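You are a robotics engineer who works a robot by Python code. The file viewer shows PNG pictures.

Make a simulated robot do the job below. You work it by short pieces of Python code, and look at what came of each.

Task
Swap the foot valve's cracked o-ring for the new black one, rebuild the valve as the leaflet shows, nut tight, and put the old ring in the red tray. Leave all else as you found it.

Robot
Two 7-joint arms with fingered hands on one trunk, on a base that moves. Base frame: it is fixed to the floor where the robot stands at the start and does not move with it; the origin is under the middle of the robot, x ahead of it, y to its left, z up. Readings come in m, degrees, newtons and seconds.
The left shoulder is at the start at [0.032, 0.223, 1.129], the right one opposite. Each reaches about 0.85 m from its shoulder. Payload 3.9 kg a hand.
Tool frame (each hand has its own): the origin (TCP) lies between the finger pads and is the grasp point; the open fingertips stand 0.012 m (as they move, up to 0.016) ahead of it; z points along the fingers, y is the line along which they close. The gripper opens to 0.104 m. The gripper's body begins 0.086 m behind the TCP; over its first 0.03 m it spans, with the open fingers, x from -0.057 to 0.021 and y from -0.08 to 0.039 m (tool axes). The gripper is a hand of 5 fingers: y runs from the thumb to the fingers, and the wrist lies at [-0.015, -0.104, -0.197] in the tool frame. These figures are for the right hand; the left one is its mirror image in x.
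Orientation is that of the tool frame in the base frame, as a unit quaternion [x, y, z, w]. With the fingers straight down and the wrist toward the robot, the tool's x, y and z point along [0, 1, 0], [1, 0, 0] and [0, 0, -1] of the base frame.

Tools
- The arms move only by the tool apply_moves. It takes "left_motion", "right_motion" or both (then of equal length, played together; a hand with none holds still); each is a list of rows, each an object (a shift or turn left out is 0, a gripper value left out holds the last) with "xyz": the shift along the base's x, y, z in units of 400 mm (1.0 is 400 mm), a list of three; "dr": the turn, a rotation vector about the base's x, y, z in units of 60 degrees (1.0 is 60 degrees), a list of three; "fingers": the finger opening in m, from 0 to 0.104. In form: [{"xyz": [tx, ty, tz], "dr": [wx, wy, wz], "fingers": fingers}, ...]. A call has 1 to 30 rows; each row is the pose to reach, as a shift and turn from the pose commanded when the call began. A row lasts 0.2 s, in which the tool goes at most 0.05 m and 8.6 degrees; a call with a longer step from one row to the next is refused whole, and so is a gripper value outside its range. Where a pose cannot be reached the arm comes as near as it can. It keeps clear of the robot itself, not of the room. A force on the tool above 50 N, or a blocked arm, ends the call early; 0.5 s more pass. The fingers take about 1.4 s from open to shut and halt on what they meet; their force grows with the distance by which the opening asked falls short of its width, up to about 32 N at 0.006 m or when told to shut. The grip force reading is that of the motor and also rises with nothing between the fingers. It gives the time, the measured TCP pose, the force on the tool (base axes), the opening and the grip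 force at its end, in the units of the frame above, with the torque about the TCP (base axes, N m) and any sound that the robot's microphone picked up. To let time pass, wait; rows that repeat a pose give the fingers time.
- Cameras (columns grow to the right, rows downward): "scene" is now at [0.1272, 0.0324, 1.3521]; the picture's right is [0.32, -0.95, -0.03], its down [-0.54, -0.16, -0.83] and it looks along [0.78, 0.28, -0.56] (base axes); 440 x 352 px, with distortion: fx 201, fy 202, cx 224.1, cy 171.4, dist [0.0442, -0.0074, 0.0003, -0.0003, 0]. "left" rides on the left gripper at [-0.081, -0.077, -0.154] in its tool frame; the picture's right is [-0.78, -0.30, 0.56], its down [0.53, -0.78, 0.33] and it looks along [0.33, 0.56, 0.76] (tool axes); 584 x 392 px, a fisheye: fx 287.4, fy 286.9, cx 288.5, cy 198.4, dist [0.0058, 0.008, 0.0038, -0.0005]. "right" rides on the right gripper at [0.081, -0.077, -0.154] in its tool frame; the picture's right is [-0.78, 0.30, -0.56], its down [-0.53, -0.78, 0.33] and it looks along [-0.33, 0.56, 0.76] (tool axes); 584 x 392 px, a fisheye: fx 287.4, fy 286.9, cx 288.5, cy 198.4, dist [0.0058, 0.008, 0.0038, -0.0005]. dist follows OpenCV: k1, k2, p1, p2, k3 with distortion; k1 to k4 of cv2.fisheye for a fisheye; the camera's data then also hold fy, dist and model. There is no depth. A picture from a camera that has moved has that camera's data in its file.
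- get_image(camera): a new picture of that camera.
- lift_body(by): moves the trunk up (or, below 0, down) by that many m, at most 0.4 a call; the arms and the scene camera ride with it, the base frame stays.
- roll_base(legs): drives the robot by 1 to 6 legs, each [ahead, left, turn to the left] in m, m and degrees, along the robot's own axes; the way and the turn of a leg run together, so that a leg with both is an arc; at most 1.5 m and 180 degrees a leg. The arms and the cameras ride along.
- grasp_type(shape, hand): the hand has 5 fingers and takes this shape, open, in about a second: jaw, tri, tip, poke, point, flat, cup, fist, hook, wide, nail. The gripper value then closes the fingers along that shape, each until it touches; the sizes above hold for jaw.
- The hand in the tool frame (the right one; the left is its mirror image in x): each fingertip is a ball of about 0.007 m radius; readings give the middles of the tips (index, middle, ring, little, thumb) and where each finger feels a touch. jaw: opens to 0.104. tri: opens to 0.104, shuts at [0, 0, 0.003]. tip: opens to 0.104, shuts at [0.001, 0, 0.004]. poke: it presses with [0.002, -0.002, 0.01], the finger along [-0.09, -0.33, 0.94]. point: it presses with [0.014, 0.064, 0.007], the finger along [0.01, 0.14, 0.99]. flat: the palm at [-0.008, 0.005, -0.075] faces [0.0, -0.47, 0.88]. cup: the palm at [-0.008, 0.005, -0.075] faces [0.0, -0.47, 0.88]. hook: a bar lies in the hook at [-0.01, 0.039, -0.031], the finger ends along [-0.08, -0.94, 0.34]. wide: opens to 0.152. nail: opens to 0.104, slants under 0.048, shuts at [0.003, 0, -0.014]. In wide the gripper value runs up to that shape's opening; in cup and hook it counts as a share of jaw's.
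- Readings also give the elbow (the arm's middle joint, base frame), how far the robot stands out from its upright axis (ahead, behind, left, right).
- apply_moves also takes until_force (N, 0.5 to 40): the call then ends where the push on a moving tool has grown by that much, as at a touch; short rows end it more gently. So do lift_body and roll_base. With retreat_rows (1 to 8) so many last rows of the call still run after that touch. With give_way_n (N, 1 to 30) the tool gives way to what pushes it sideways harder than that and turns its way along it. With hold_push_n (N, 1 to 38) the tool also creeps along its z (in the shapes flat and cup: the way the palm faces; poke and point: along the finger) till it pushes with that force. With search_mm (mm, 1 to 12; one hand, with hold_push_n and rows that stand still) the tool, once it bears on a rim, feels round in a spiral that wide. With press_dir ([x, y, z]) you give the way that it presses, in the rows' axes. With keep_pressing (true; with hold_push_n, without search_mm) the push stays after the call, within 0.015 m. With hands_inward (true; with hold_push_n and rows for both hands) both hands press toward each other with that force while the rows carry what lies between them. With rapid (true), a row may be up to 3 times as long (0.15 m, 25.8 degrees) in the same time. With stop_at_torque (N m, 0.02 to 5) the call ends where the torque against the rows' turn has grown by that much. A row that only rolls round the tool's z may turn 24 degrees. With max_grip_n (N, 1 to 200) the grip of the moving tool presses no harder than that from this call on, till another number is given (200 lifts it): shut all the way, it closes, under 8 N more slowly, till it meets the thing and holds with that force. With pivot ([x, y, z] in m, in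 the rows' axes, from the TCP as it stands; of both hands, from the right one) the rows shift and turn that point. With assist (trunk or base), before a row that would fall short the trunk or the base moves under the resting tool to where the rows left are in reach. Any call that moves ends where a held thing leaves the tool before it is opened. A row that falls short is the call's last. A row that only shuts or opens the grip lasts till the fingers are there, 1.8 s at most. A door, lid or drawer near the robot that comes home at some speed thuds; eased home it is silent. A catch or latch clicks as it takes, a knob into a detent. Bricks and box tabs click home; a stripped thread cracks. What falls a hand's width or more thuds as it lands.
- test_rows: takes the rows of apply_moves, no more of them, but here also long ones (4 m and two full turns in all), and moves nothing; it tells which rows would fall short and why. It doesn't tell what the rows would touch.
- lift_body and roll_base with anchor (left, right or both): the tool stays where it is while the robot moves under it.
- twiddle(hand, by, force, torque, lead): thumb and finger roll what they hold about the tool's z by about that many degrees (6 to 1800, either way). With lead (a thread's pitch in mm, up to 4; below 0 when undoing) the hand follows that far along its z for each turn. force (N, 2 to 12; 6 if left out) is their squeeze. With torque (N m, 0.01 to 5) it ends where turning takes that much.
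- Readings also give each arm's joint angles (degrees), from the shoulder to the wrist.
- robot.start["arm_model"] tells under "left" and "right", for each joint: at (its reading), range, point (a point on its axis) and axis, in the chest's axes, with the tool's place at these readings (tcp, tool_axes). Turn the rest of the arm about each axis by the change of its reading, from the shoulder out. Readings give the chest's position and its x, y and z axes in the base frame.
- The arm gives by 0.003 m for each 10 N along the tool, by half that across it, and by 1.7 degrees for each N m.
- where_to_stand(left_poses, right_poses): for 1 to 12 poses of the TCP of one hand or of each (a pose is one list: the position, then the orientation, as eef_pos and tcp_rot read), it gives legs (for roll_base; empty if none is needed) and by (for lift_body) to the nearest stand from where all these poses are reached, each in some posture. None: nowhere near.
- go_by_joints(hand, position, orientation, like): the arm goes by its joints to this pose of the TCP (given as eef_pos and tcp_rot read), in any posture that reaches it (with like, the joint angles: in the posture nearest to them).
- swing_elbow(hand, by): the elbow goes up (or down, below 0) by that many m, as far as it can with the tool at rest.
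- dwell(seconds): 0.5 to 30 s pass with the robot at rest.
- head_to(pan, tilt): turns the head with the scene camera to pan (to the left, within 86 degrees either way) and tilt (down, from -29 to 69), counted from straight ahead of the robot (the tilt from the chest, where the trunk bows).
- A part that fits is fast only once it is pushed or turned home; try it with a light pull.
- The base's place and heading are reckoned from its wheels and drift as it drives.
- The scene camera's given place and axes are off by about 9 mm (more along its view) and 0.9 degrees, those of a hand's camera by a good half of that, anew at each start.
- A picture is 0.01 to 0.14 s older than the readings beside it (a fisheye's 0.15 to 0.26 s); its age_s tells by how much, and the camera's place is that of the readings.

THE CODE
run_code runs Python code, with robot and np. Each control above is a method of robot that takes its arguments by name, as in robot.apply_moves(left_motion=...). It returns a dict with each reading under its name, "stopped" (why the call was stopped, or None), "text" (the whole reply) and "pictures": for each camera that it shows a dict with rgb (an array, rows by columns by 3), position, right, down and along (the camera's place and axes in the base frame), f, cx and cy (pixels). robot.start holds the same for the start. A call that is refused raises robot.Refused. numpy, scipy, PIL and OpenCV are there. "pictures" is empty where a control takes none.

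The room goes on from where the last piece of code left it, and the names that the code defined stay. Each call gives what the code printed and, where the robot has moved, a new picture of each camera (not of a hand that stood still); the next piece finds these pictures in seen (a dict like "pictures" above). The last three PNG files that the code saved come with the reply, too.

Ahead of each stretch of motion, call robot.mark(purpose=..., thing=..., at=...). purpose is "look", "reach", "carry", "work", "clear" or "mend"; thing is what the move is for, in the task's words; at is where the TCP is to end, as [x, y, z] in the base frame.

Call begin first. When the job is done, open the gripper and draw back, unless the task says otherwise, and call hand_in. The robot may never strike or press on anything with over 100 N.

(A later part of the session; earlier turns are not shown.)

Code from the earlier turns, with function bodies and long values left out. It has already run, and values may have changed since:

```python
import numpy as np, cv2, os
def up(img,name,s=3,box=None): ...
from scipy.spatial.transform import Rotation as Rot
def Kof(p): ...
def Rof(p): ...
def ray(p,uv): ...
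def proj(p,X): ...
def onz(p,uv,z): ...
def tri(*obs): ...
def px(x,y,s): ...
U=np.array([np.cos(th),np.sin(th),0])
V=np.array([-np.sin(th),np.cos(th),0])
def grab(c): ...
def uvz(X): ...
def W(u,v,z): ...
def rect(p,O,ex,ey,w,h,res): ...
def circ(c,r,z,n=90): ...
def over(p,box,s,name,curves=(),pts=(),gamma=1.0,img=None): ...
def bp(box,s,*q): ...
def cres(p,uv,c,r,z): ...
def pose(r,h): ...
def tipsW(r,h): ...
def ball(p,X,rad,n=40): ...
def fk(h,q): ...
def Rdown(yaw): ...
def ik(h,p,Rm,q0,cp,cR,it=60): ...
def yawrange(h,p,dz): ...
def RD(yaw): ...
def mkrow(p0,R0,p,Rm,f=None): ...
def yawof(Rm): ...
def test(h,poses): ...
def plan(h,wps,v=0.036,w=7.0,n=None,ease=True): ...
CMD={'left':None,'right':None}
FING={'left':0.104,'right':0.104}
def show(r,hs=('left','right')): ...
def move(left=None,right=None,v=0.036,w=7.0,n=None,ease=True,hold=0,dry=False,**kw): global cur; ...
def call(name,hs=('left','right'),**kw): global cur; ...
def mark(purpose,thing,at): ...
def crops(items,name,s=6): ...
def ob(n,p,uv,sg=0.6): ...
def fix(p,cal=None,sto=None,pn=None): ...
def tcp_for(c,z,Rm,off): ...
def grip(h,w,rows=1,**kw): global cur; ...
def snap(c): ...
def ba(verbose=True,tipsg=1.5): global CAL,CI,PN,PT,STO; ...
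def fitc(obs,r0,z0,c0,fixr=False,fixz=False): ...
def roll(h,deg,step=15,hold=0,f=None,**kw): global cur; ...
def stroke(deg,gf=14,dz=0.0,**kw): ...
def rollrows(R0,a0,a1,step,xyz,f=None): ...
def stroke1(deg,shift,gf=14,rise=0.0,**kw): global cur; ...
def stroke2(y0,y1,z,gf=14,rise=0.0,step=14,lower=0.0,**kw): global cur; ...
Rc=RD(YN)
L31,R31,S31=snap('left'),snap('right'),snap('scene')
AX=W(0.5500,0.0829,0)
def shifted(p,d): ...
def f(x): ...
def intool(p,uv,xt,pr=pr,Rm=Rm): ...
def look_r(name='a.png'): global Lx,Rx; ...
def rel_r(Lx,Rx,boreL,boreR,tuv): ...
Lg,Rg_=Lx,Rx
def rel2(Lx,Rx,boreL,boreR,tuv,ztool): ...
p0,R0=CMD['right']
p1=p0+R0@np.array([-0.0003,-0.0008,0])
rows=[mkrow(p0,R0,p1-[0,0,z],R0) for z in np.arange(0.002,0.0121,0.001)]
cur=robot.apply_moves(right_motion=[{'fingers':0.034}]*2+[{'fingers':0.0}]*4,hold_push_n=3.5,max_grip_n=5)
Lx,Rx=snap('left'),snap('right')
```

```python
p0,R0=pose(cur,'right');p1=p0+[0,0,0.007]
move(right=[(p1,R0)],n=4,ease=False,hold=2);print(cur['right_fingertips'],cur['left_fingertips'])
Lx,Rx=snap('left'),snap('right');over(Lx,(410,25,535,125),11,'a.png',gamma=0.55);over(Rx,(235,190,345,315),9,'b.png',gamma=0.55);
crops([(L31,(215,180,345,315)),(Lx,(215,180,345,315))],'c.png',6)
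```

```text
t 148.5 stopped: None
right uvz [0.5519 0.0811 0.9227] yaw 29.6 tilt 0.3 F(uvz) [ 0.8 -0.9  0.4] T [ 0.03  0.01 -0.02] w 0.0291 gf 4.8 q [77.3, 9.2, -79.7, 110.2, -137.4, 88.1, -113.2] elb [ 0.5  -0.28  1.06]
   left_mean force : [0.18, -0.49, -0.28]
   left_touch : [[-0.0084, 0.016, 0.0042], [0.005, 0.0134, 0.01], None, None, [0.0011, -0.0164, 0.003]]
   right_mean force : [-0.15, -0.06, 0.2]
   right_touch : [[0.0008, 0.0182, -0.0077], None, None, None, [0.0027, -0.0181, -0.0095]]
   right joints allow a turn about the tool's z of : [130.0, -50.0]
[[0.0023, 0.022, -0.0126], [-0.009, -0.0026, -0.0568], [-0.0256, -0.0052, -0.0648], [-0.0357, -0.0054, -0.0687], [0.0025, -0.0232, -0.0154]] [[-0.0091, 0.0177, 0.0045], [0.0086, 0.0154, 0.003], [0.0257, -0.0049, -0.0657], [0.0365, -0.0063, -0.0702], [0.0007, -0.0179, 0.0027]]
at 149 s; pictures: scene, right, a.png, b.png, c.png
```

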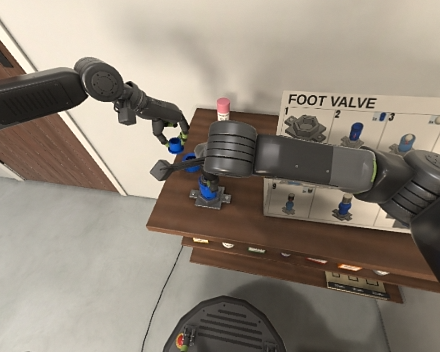

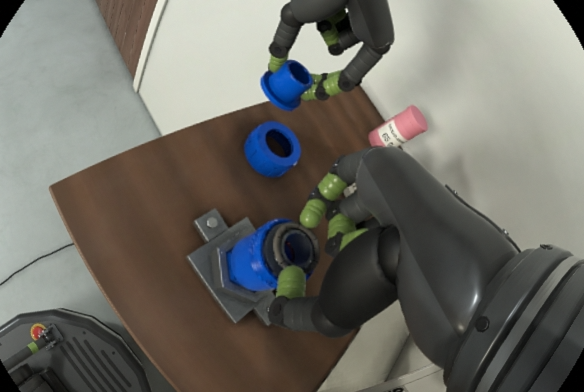

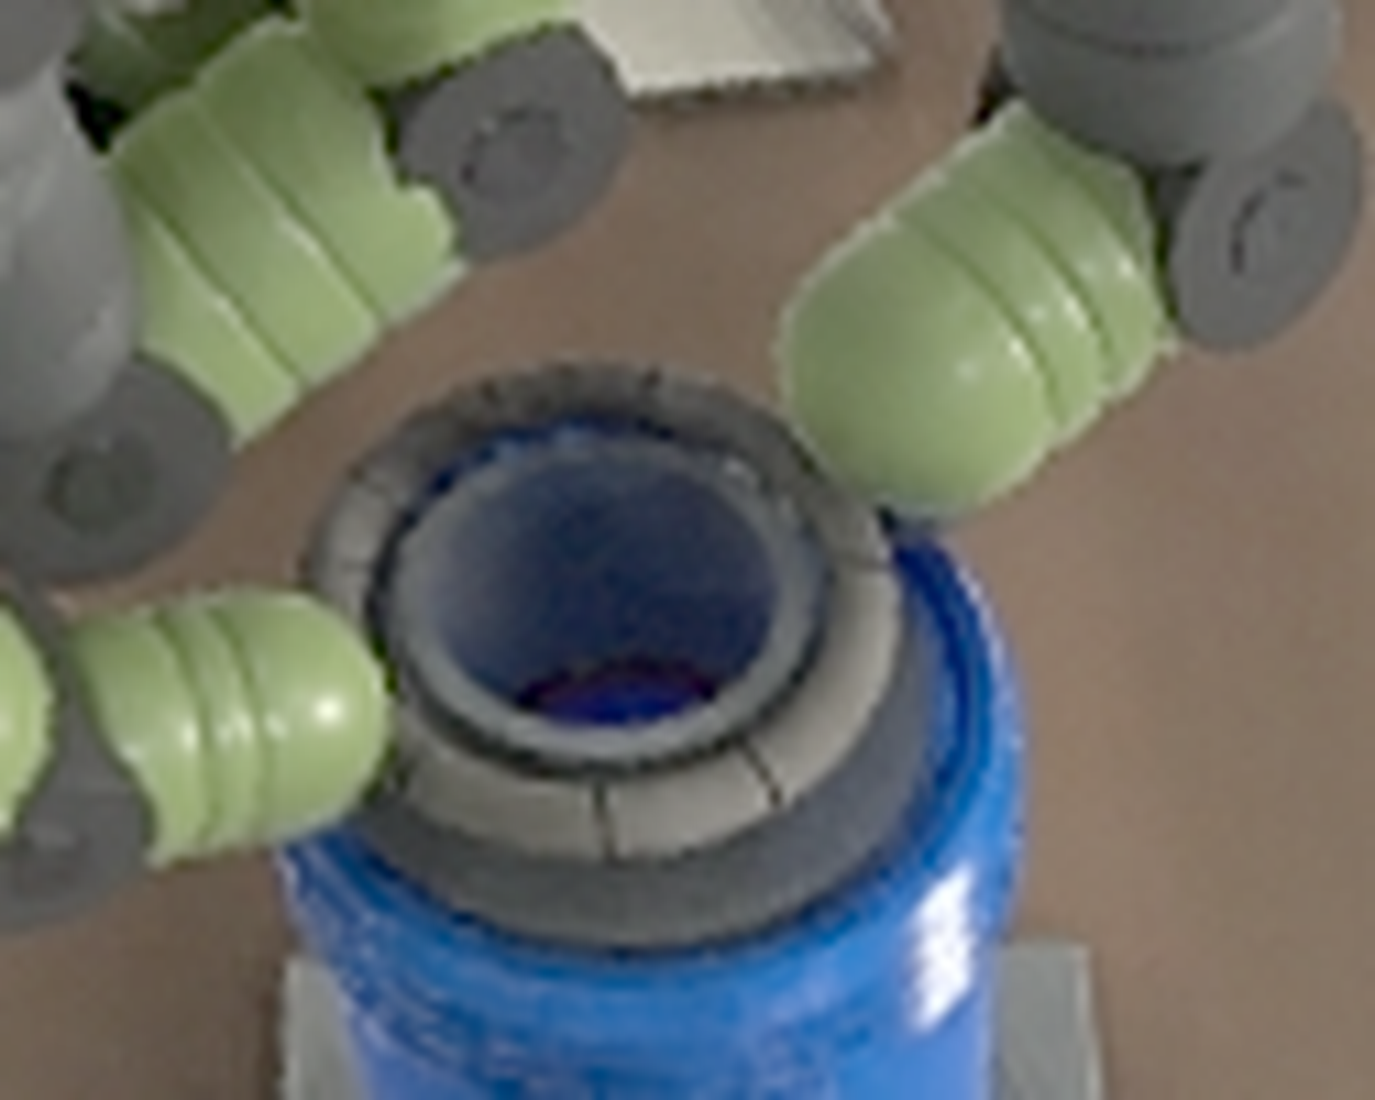

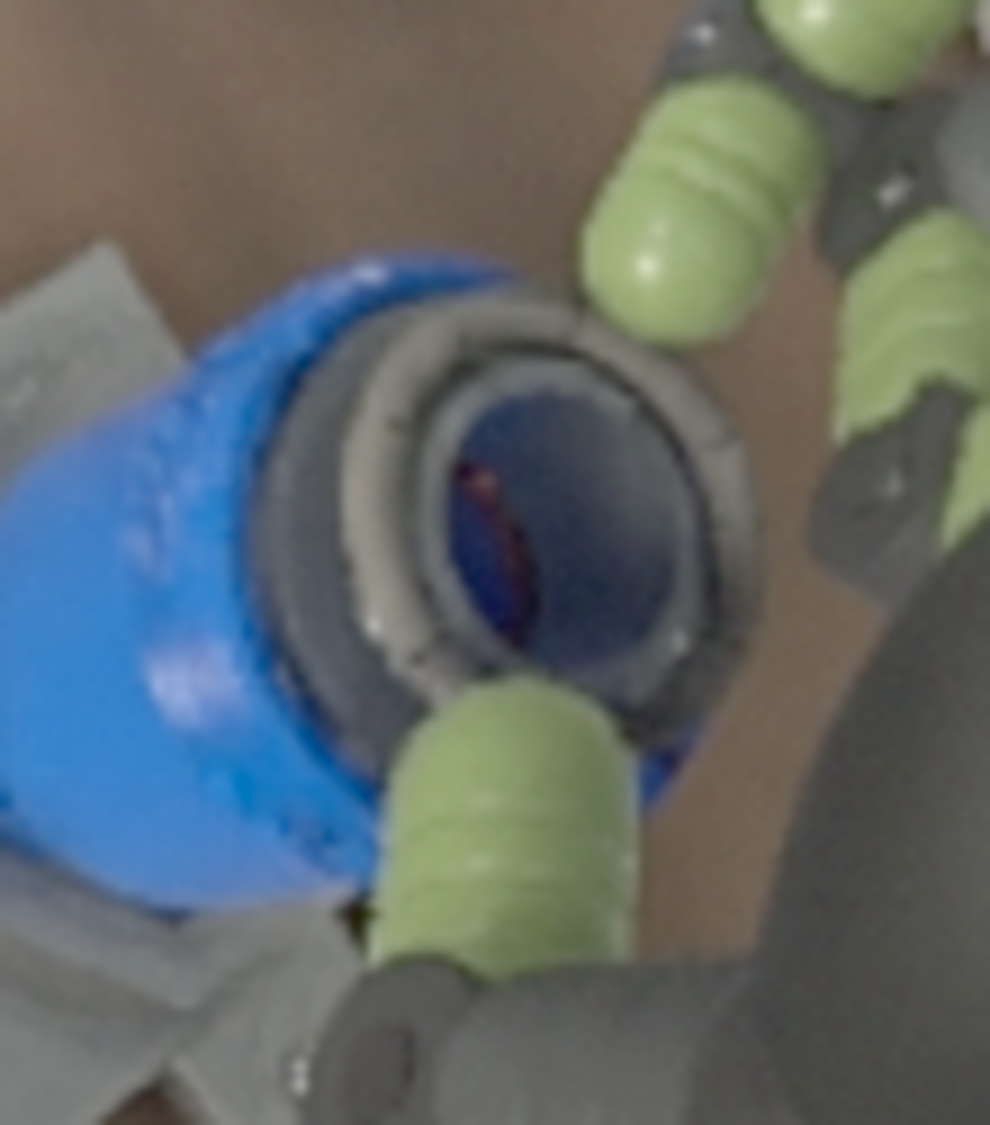

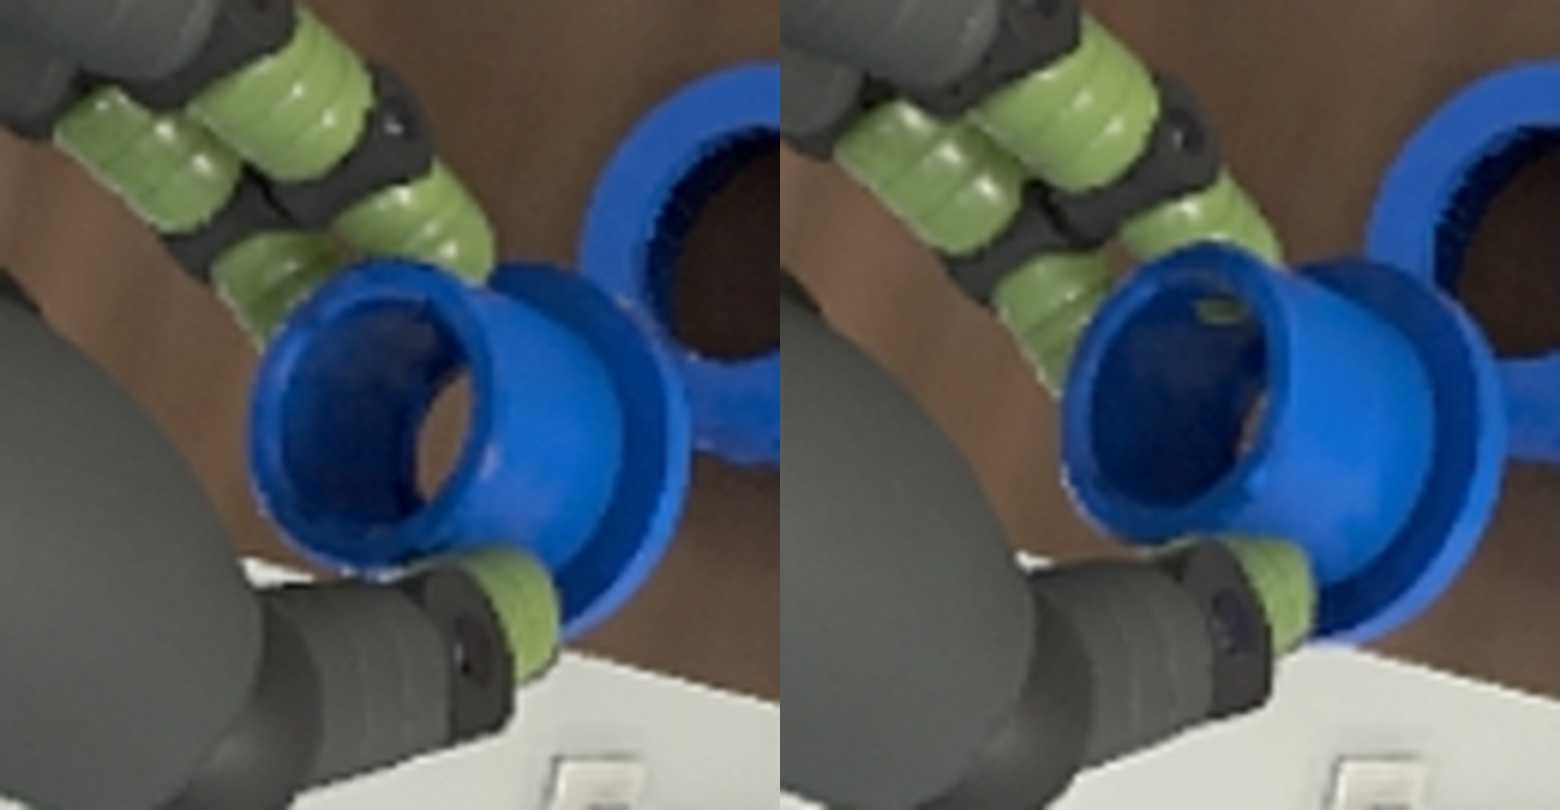

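```python
RING_REF=(Lx,Rx)
p0,R0=CMD['right']
SP_CON=W(0.745,0.178,0);SP_OLD=W(0.478,-0.022,0);YO=45
rw=[(p0+[0,0,0.022],R0),(W(0.525,0.045,0.955),RD(35)),(SP_OLD+[0,0,0.90],RD(YO)),(SP_OLD+[0,0,0.847],RD(YO))]
lw=[(W(0.71,0.195,0.925),Rc),(SP_CON+[0,0,0.895],Rc),(SP_CON+[0,0,0.872],Rc)]
move(lw,rw,v=0.02,dry=True)
mark('carry','cracked o-ring and end piece',SP_OLD+[0,0,0.831])
move(lw,rw,v=0.02)
mark('mend','end piece of the foot valve',SP_CON+[0,0,0.859])
move([(SP_CON+[0,0,0.852],Rc)],n=8,ease=False,until_force=2.5)
L33,R33=snap('left'),snap('right')
up(L33['rgb'],'a.png',2.5);up(R33['rgb'],'b.png',2.5)
```

```text
13 rows; every row is in reach
left fingertips at the last pose, as now bent (base frame): [[0.381, 0.665, 0.869], [0.38, 0.683, 0.87], [0.359, 0.701, 0.939], [0.359, 0.712, 0.944], [0.346, 0.677, 0.87]]
right fingertips at the last pose, as now bent (base frame): [[0.33, 0.364, 0.858], [0.343, 0.341, 0.902], [0.359, 0.339, 0.909], [0.37, 0.339, 0.914], [0.333, 0.319, 0.86]]
t 151.7 stopped: None
left uvz [0.7463 0.1785 0.8717] yaw -50.1 tilt 0.3 F(uvz) [ 0.  -0.5  0.1] T [-0.02 -0.03  0.01] w 0.0213 gf 8.7 q [86.8, 42.0, -92.4, 73.3, 103.1, -47.6, -27.3] elb [0.42 0.4  1.11]
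right uvz [ 0.4776 -0.0224  0.8471] yaw 44.7 tilt 0.4 F(uvz) [-0.1  0.4  0.2] T [ 0.01 -0.04  0.03] w 0.0293 gf 5.0 q [65.9, 31.7, -85.6, 132.0, -144.7, 76.2, -124.1] elb [ 0.44 -0.41  1.01]
   left_touch : [[-0.009, 0.0163, 0.0038], [0.0056, 0.0121, 0.0097], None, None, [0.0014, -0.0162, 0.0031]]
   right_touch : [[0.0006, 0.0167, -0.008], None, None, None, [0.0021, -0.0179, -0.0085]]
   left joints allow a turn about the tool's z of : [50.0, -170.0]
   right joints allow a turn about the tool's z of : [310.0, -40.0]
t 153.4 stopped: stopped in row 6 (left hand): the force on the tool changed by as much as was asked; the commanded pose now lies on the row's line, as far along as the tool got
left uvz [0.7469 0.1788 0.8644] yaw -50.1 tilt 0.2 F(uvz) [-0.4 -0.1  1.4] T [-0.02 -0.04  0.  ] w 0.0199 gf 9.8 q [85.8, 42.0, -92.2, 73.1, 102.8, -46.9, -27.6] elb [0.42 0.4  1.11]
   left_touch : [[-0.0094, 0.016, 0.0042], [0.0052, 0.0133, 0.0101], None, None, [0.0008, -0.0157, 0.0029]]
   right_touch : [[0.0002, 0.0174, -0.0083], None, None, None, [0.0021, -0.0182, -0.009]]
   left joints allow a turn about the tool's z of : [50.0, -170.0]
   stopped in row 6 (left hand) : the force on the tool changed by as much as was asked; the commanded pose now lies on the row's line, as far along as the tool got
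at 153 s; pictures: scene, right, left, a.png, b.png
```

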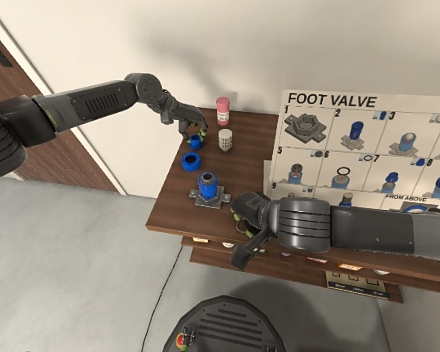

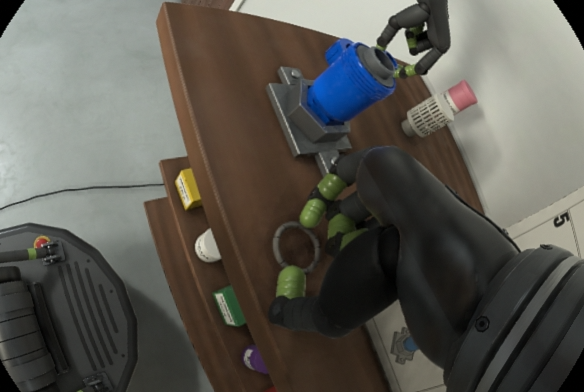

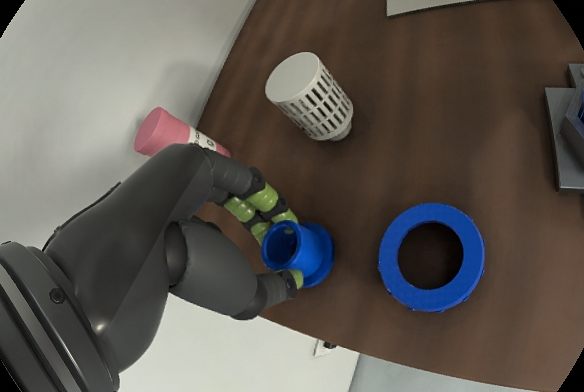

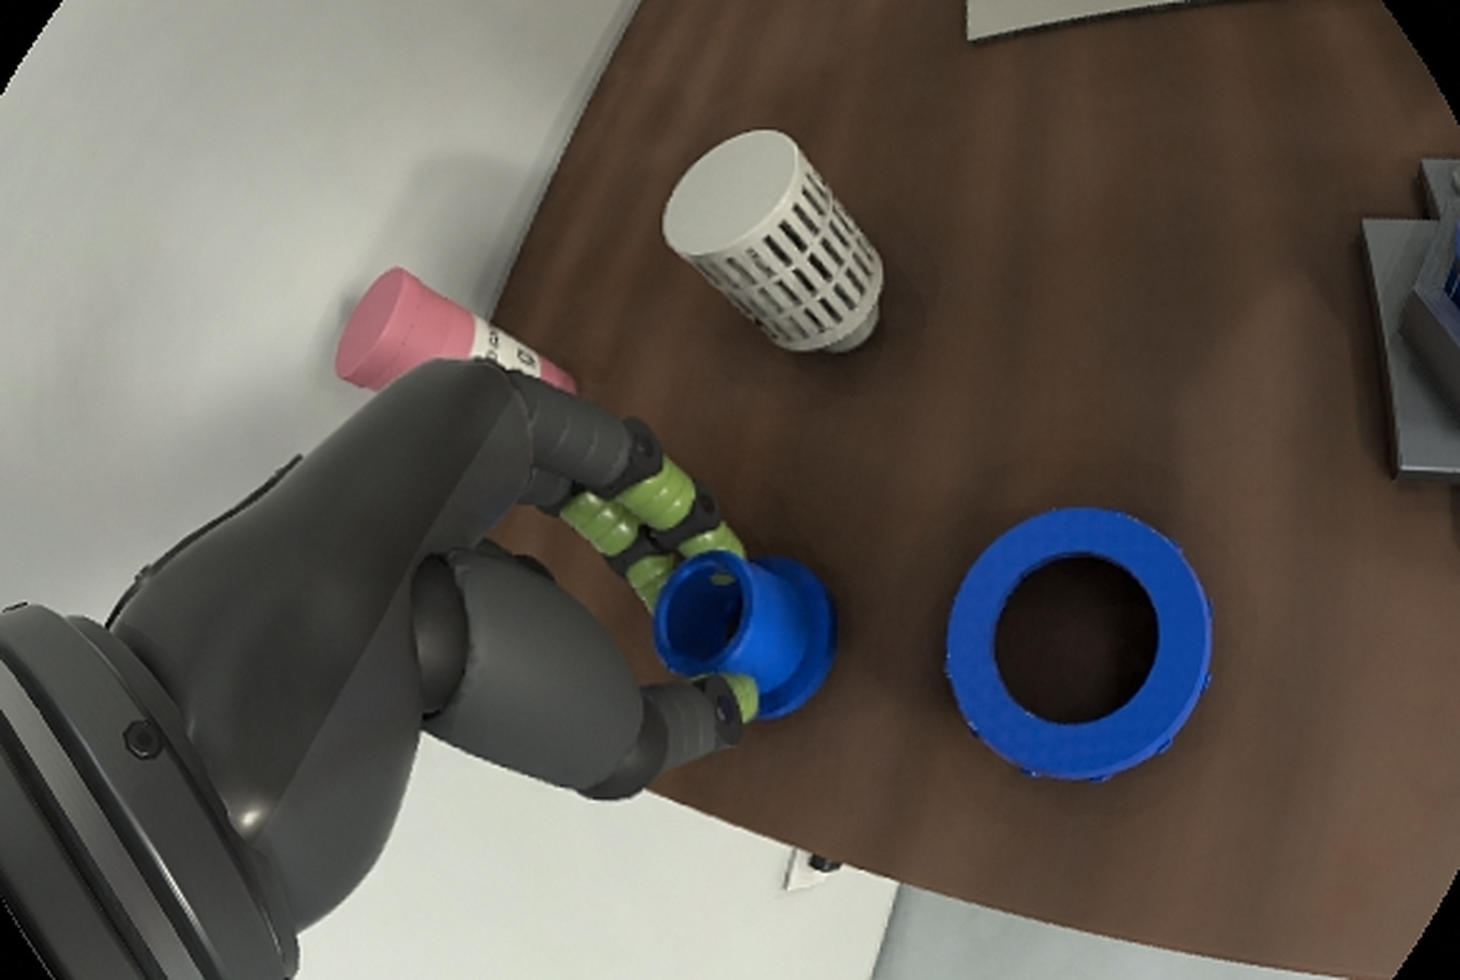

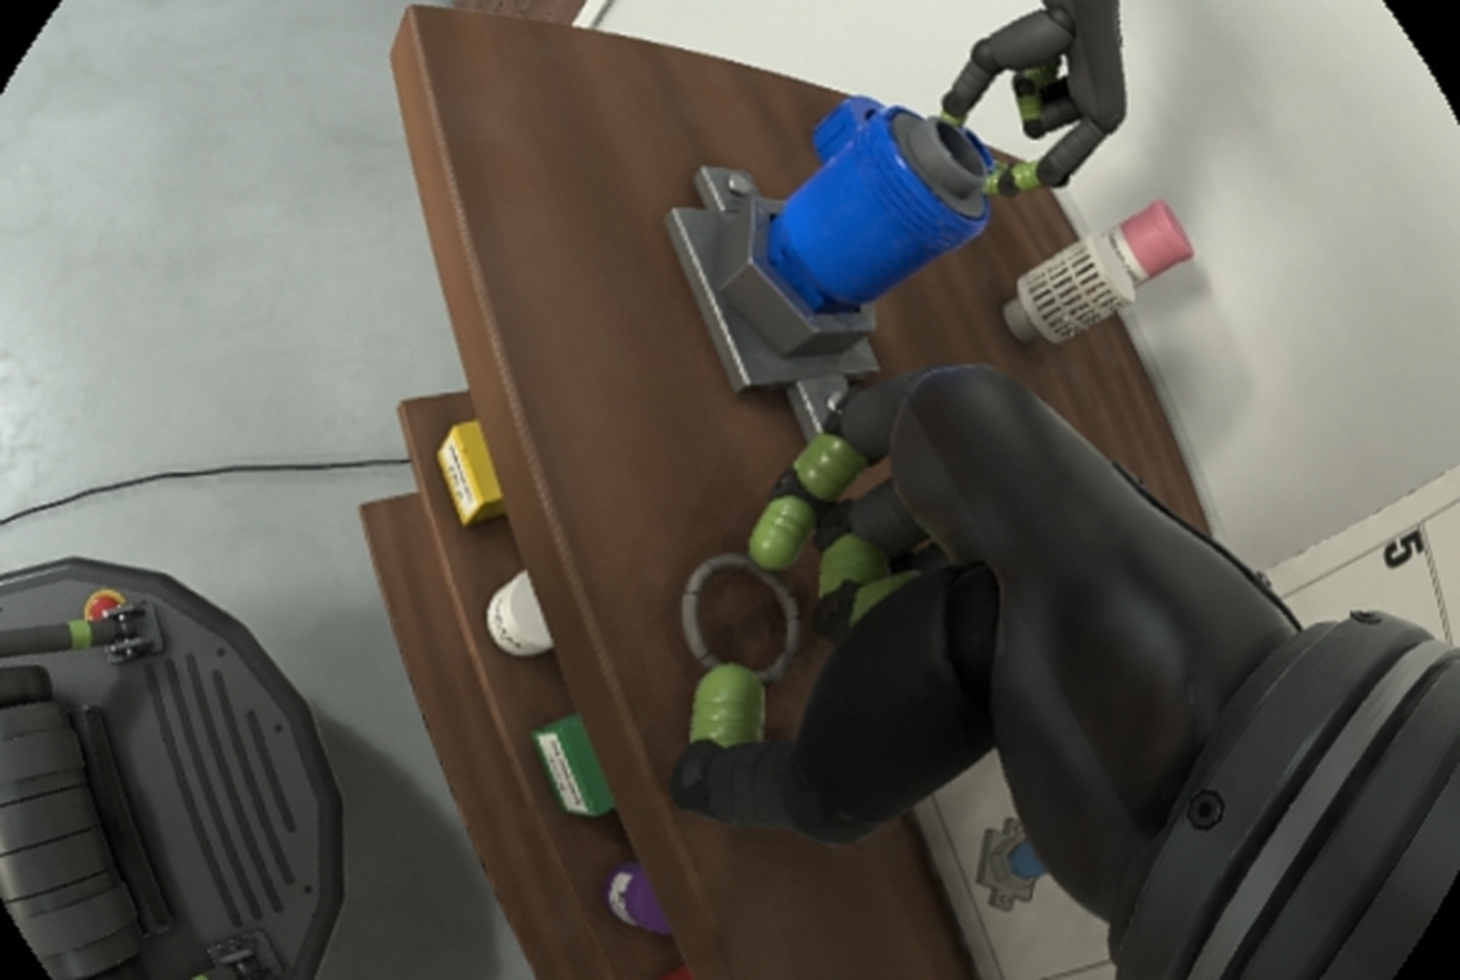

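```python
CON_SET=pose(cur,'left')
mark('clear','end piece of the foot valve',CON_SET[0])
cur=robot.apply_moves(left_motion=[{'fingers':0.036},{'fingers':0.054}],max_grip_n=7);FING['left']=0.054;show(cur,('left',))
mark('carry','cracked o-ring',SP_OLD+[0,0,0.831])
p0,R0=CMD['right']
move(right=[(p0*[1,1,0]+[0,0,0.824],R0)],n=10,ease=False,until_force=2.0)
OLD_SET=pose(cur,'right')
L34,R34=snap('left'),snap('right')
over(L34,(215,170,355,315),7,'a.png',gamma=0.7);over(R34,(235,190,345,315),8,'b.png',gamma=0.7);
```

```text
t 155.2 stopped: None
left uvz [0.7469 0.1788 0.864 ] yaw -50.1 tilt 0.3 F(uvz) [ 0.3 -0.  -0.2] T [-0.02 -0.01  0.  ] w 0.0533 gf 0.0 q [85.8, 42.0, -92.3, 73.1, 102.8, -46.9, -27.6] elb [0.42 0.4  1.11]
   left_mean force : [0.07, 0.04, 0.36]
   right_mean force : [-0.21, 0.09, -0.24]
   right_touch : [[0.0003, 0.0177, -0.0075], None, None, None, [0.0029, -0.0176, -0.0084]]
   left joints allow a turn about the tool's z of : [50.0, -170.0]
t 157.2 stopped: stopped in row 7 (right hand): the force on the tool changed by as much as was asked; the commanded pose now lies on the row's line, as far along as the tool got
right uvz [ 0.4787 -0.0217  0.834 ] yaw 44.7 tilt 0.3 F(uvz) [-0.3  0.4  1.2] T [ 0.03  0.01 -0.03] w 0.0295 gf 5.5 q [64.6, 31.9, -86.7, 131.0, -146.6, 74.9, -124.3] elb [ 0.44 -0.41  1.01]
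   right_touch : [[0.0, 0.0166, -0.009], None, None, None, [0.0016, -0.0177, -0.009]]
   right joints allow a turn about the tool's z of : [310.0, -40.0]
   stopped in row 7 (right hand) : the force on the tool changed by as much as was asked; the commanded pose now lies on the row's line, as far along as the tool got
at 157 s; pictures: scene, right, left, a.png, b.png
```

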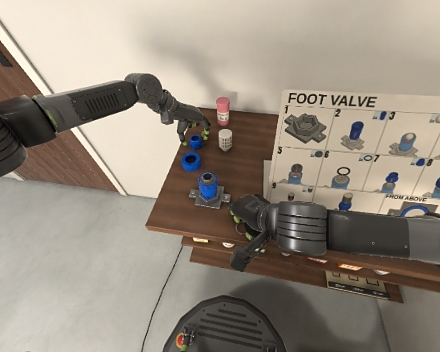

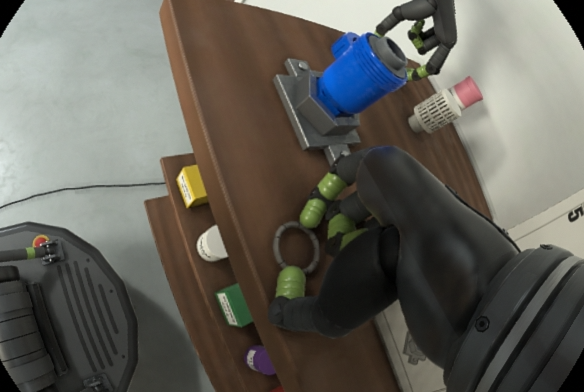

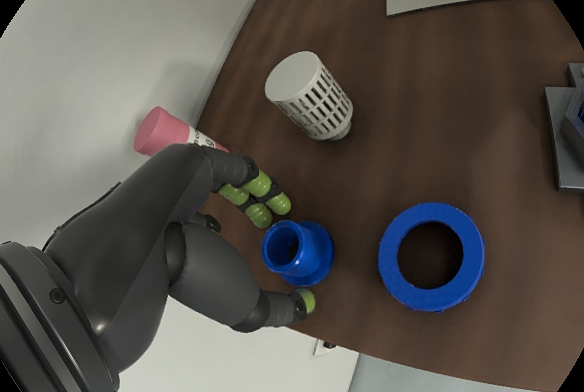

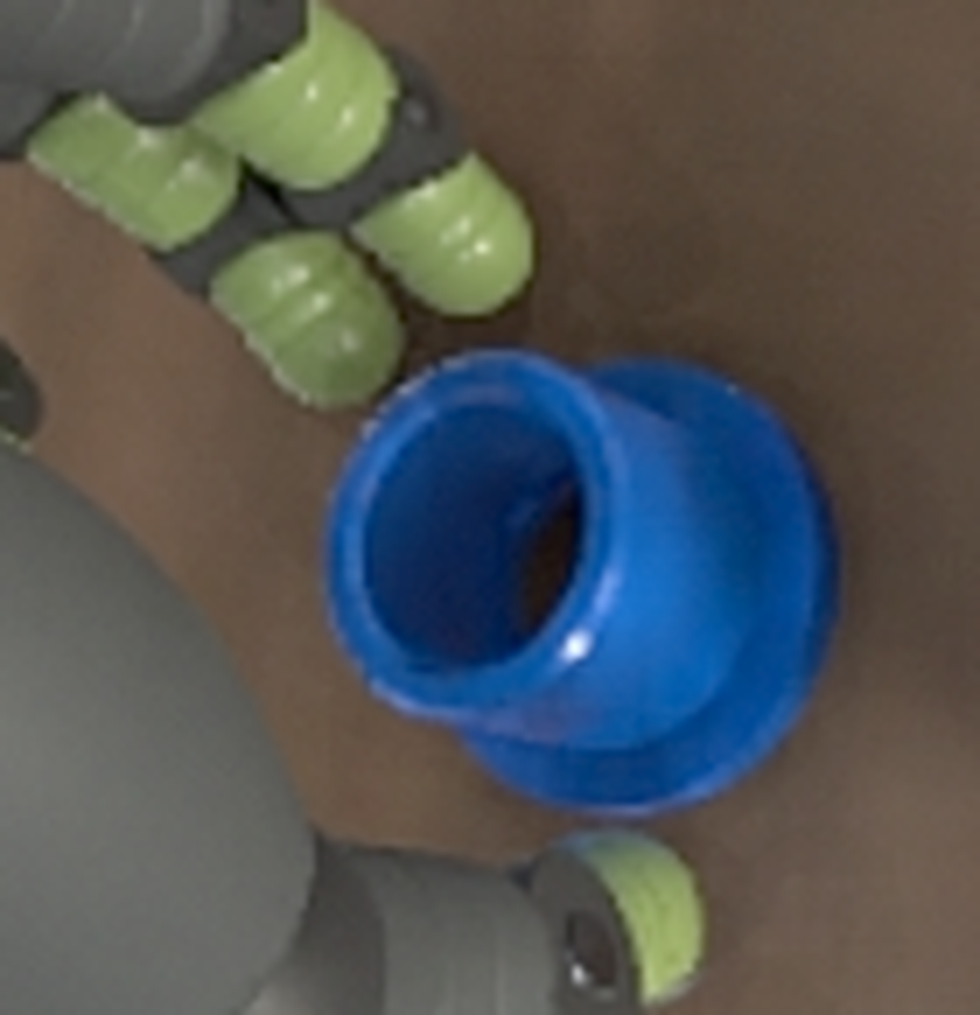

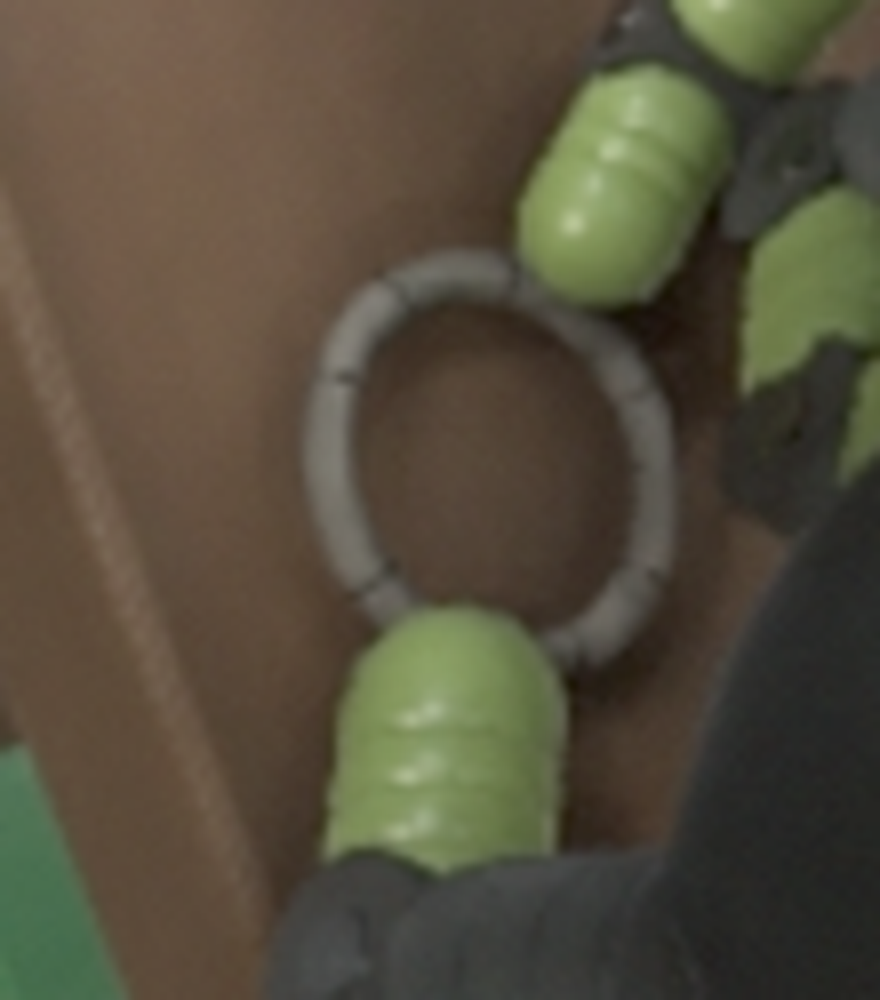

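```python
mark('clear','cracked o-ring',OLD_SET[0]+[0,0,0.05])
grip('right',0.044)
R35=snap('right');over(R35,(235,190,345,315),8,'a.png',gamma=0.7)
# hand model: (point in right tool frame, radius)
HP=[((0.001,0.029,-0.014),0.008),((0.001,0.045,-0.021),0.009),((0.002,0.056,-0.04),0.010),((0.003,0.045,-0.065),0.011),((0.001,-0.03,-0.015),0.009),((0.001,-0.047,-0.023),0.011),((0.003,-0.052,-0.055),0.014),((0.003,-0.05,-0.085),0.022),
((-0.012,0.025,-0.038),0.01),((-0.028,0.022,-0.045),0.01),((-0.042,0.015,-0.052),0.01),((-0.044,0.025,-0.085),0.014),((0.008,0.026,-0.09),0.014),((-0.043,-0.03,-0.11),0.016),((-0.02,-0.06,-0.125),0.035),((-0.015,-0.085,-0.165),0.042),((-0.015,-0.104,-0.197),0.055),((0.081,-0.077,-0.160),0.028),((0.04,-0.095,-0.175),0.015)]
HPp=np.array([a for a,b in HP]);HPr=np.array([b for a,b in HP])
LB=[uvz(PT[k]) for k in('leafBL','leafBR','leafTR','leafTL')]
def quad(Q,n=25):
    s_=np.linspace(0,1,n)[:,None,None];t_=np.linspace(0,1,n)[None,:,None];Q=np.array(Q)
    return ((1-s_)*((1-t_)*Q[0]+t_*Q[1])+s_*((1-t_)*Q[3]+t_*Q[2])).reshape(-1,3)
from scipy.spatial import cKDTree
LEAF=cKDTree(np.r_[quad(LB,60),quad([(0.712,-0.145,0.84),(0.728,-0.41,0.84),(0.71,-0.41,1.09),(0.695,-0.145,1.09)],40),quad([(0.712,-0.145,0.84),(0.54,-0.15,0.84),(0.68,-0.145,1.09),(0.695,-0.145,1.09)],30)])
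CYL={'valve':(0.55,0.083,0.024,0.932),'strainer':(0.744,0.076,0.021,0.91),'nut':(0.657,0.164,0.03,0.87),'con':(0.748,0.178,0.022,0.872),'pink':(0.883,0.113,0.024,0.96)}
def clear_pts(P,rad):
    P=np.c_[P@U,P@V,P[:,2]];o={'leaf':(LEAF.query(P)[0]-rad).min(),'rwall':(P[:,1]-(-0.7865+0.029*(P[:,0]-0.46))-rad).min(),'bwall':(0.956+0.029*(0.238-P[:,1])-P[:,0]-rad).min()}
    for k,(a,b,r_,zt_) in CYL.items():
        dr=np.hypot(P[:,0]-a,P[:,1]-b)-r_;dz=P[:,2]-zt_
        o[k]=(np.where((dr>0)&(dz>0),np.hypot(dr,dz),np.maximum(dr,dz))-rad).min()
    return o
def check(h,wps,**kw):
    rows,_,_=plan(h,wps,**kw);p0,R0=CMD[h] if CMD[h] is not None else pose(cur,h)
    cp=np.array(cur['chest position']);cR=np.array(cur['chest axes']).T;q=cur[h+'_joint angles'];best={}
    for i,r_ in enumerate(rows):
        p=p0+np.array(r_['xyz'])*0.4;Rm=Rot.from_rotvec(np.array(r_['dr'])*np.radians(60)).as_matrix()@R0
        P=(HPp*([-1,1,1] if h=='left' else [1,1,1]))@Rm.T+p
        q,e,pts=ik(h,p,Rm,q,cp,cR);fa=np.linspace(pts[3],pts[5],6);ua=np.linspace(pts[1],pts[3],5)
        for tag,o in(('',clear_pts(P,HPr)),('arm-',clear_pts(np.r_[fa,ua],0.055))):
            for k,d in o.items():
                if d<best.get(tag+k,(9,))[0]:best[tag+k]=(round(float(d),3),i)
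    print({k:v for k,v in best.items() if v[0]<0.06},'elbow end',uvz(pts[3]).round(2))
p0,R0=pose(cur,'right')
NEW=W(0.6476,-0.701,0);YT=-60
rw=[(p0+[0,0,0.035],R0),(W(0.50,-0.11,0.93),RD(45)),(W(0.535,-0.27,1.0),RD(28)),(W(0.55,-0.45,1.0),RD(-5)),(W(0.595,-0.61,0.985),RD(-42)),(W(0.63,-0.675,0.935),RD(YT))]
check('right',rw);move(right=rw,dry=True,w=8)
```

```text
t 158.7 stopped: None
right uvz [ 0.4786 -0.0214  0.8342] yaw 44.9 tilt 0.3 F(uvz) [-0.2  0.1  0.2] T [ 0.01 -0.   -0.02] w 0.0456 gf 0.0 q [64.6, 31.9, -86.7, 131.0, -146.7, 74.9, -124.3] elb [ 0.44 -0.41  1.01]
   left_mean force : [0.04, -0.03, -0.03]
   right_mean force : [-0.04, -0.2, 0.48]
   right_touch : [[0.0039, 0.0278, -0.0059], None, None, None, None]
   right joints allow a turn about the tool's z of : [310.0, -40.0]
{'leaf': (0.033, 0), 'rwall': (0.048, 25), 'valve': (0.037, 0)} elbow end [ 0.26 -0.57  1.13]
25 rows; every row is in reach
right fingertips at the last pose, as now bent (base frame): [[0.953, 0.016, 0.948], [0.918, 0.013, 0.982], [0.911, -0.002, 0.992], [0.907, -0.013, 0.997], [0.893, 0.028, 0.949]]
at 159 s; pictures: scene, right, a.png
```

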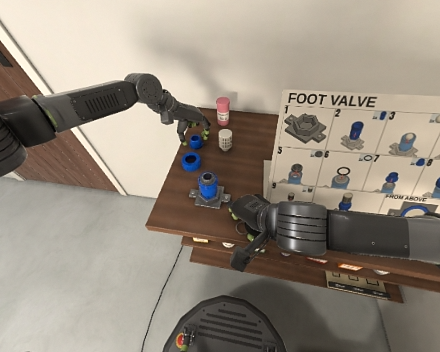

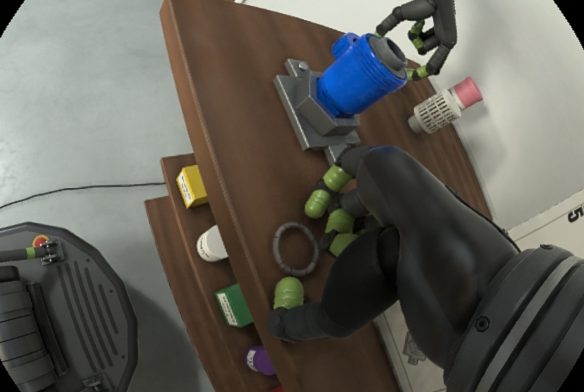

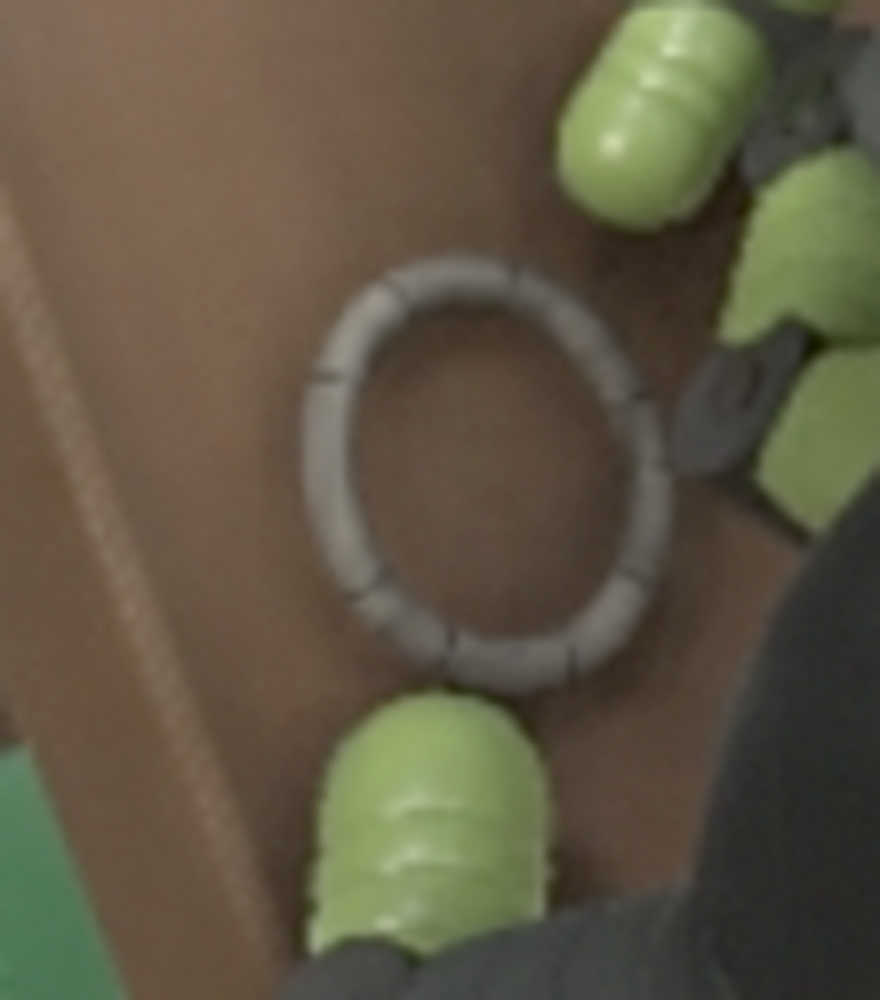

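```python
mark('reach','new black o-ring',NEW+[0,0,0.85])
move(right=rw,v=0.04,w=8,hold=3)
R36=snap('right')
u0=proj(fix(R36),NEW+[0,0,0.85]).astype(int);print(u0);bR36=(int(u0[0])-50,int(u0[1])-50,int(u0[0])+50,int(u0[1])+50)
up(R36['rgb'],'a.png',2.5);over(R36,bR36,10,'b.png',gamma=0.8);
```

```text
t 164.8 stopped: None
right uvz [ 0.6296 -0.676   0.9334] yaw -60.1 tilt 0.1 F(uvz) [0.1 0.6 0. ] T [-0.01  0.03 -0.02] w 0.0441 gf 0.0 q [71.0, 80.5, -65.4, 80.6, -127.1, 74.3, -115.0] elb [ 0.26 -0.57  1.12]
   left_mean force : [0.02, 0.16, -0.03]
   right_mean force : [0.2, 0.04, -0.21]
   right joints allow a turn about the tool's z of : [80.0, -40.0]
[249 238]
at 165 s; pictures: scene, right, a.png, b.png
```

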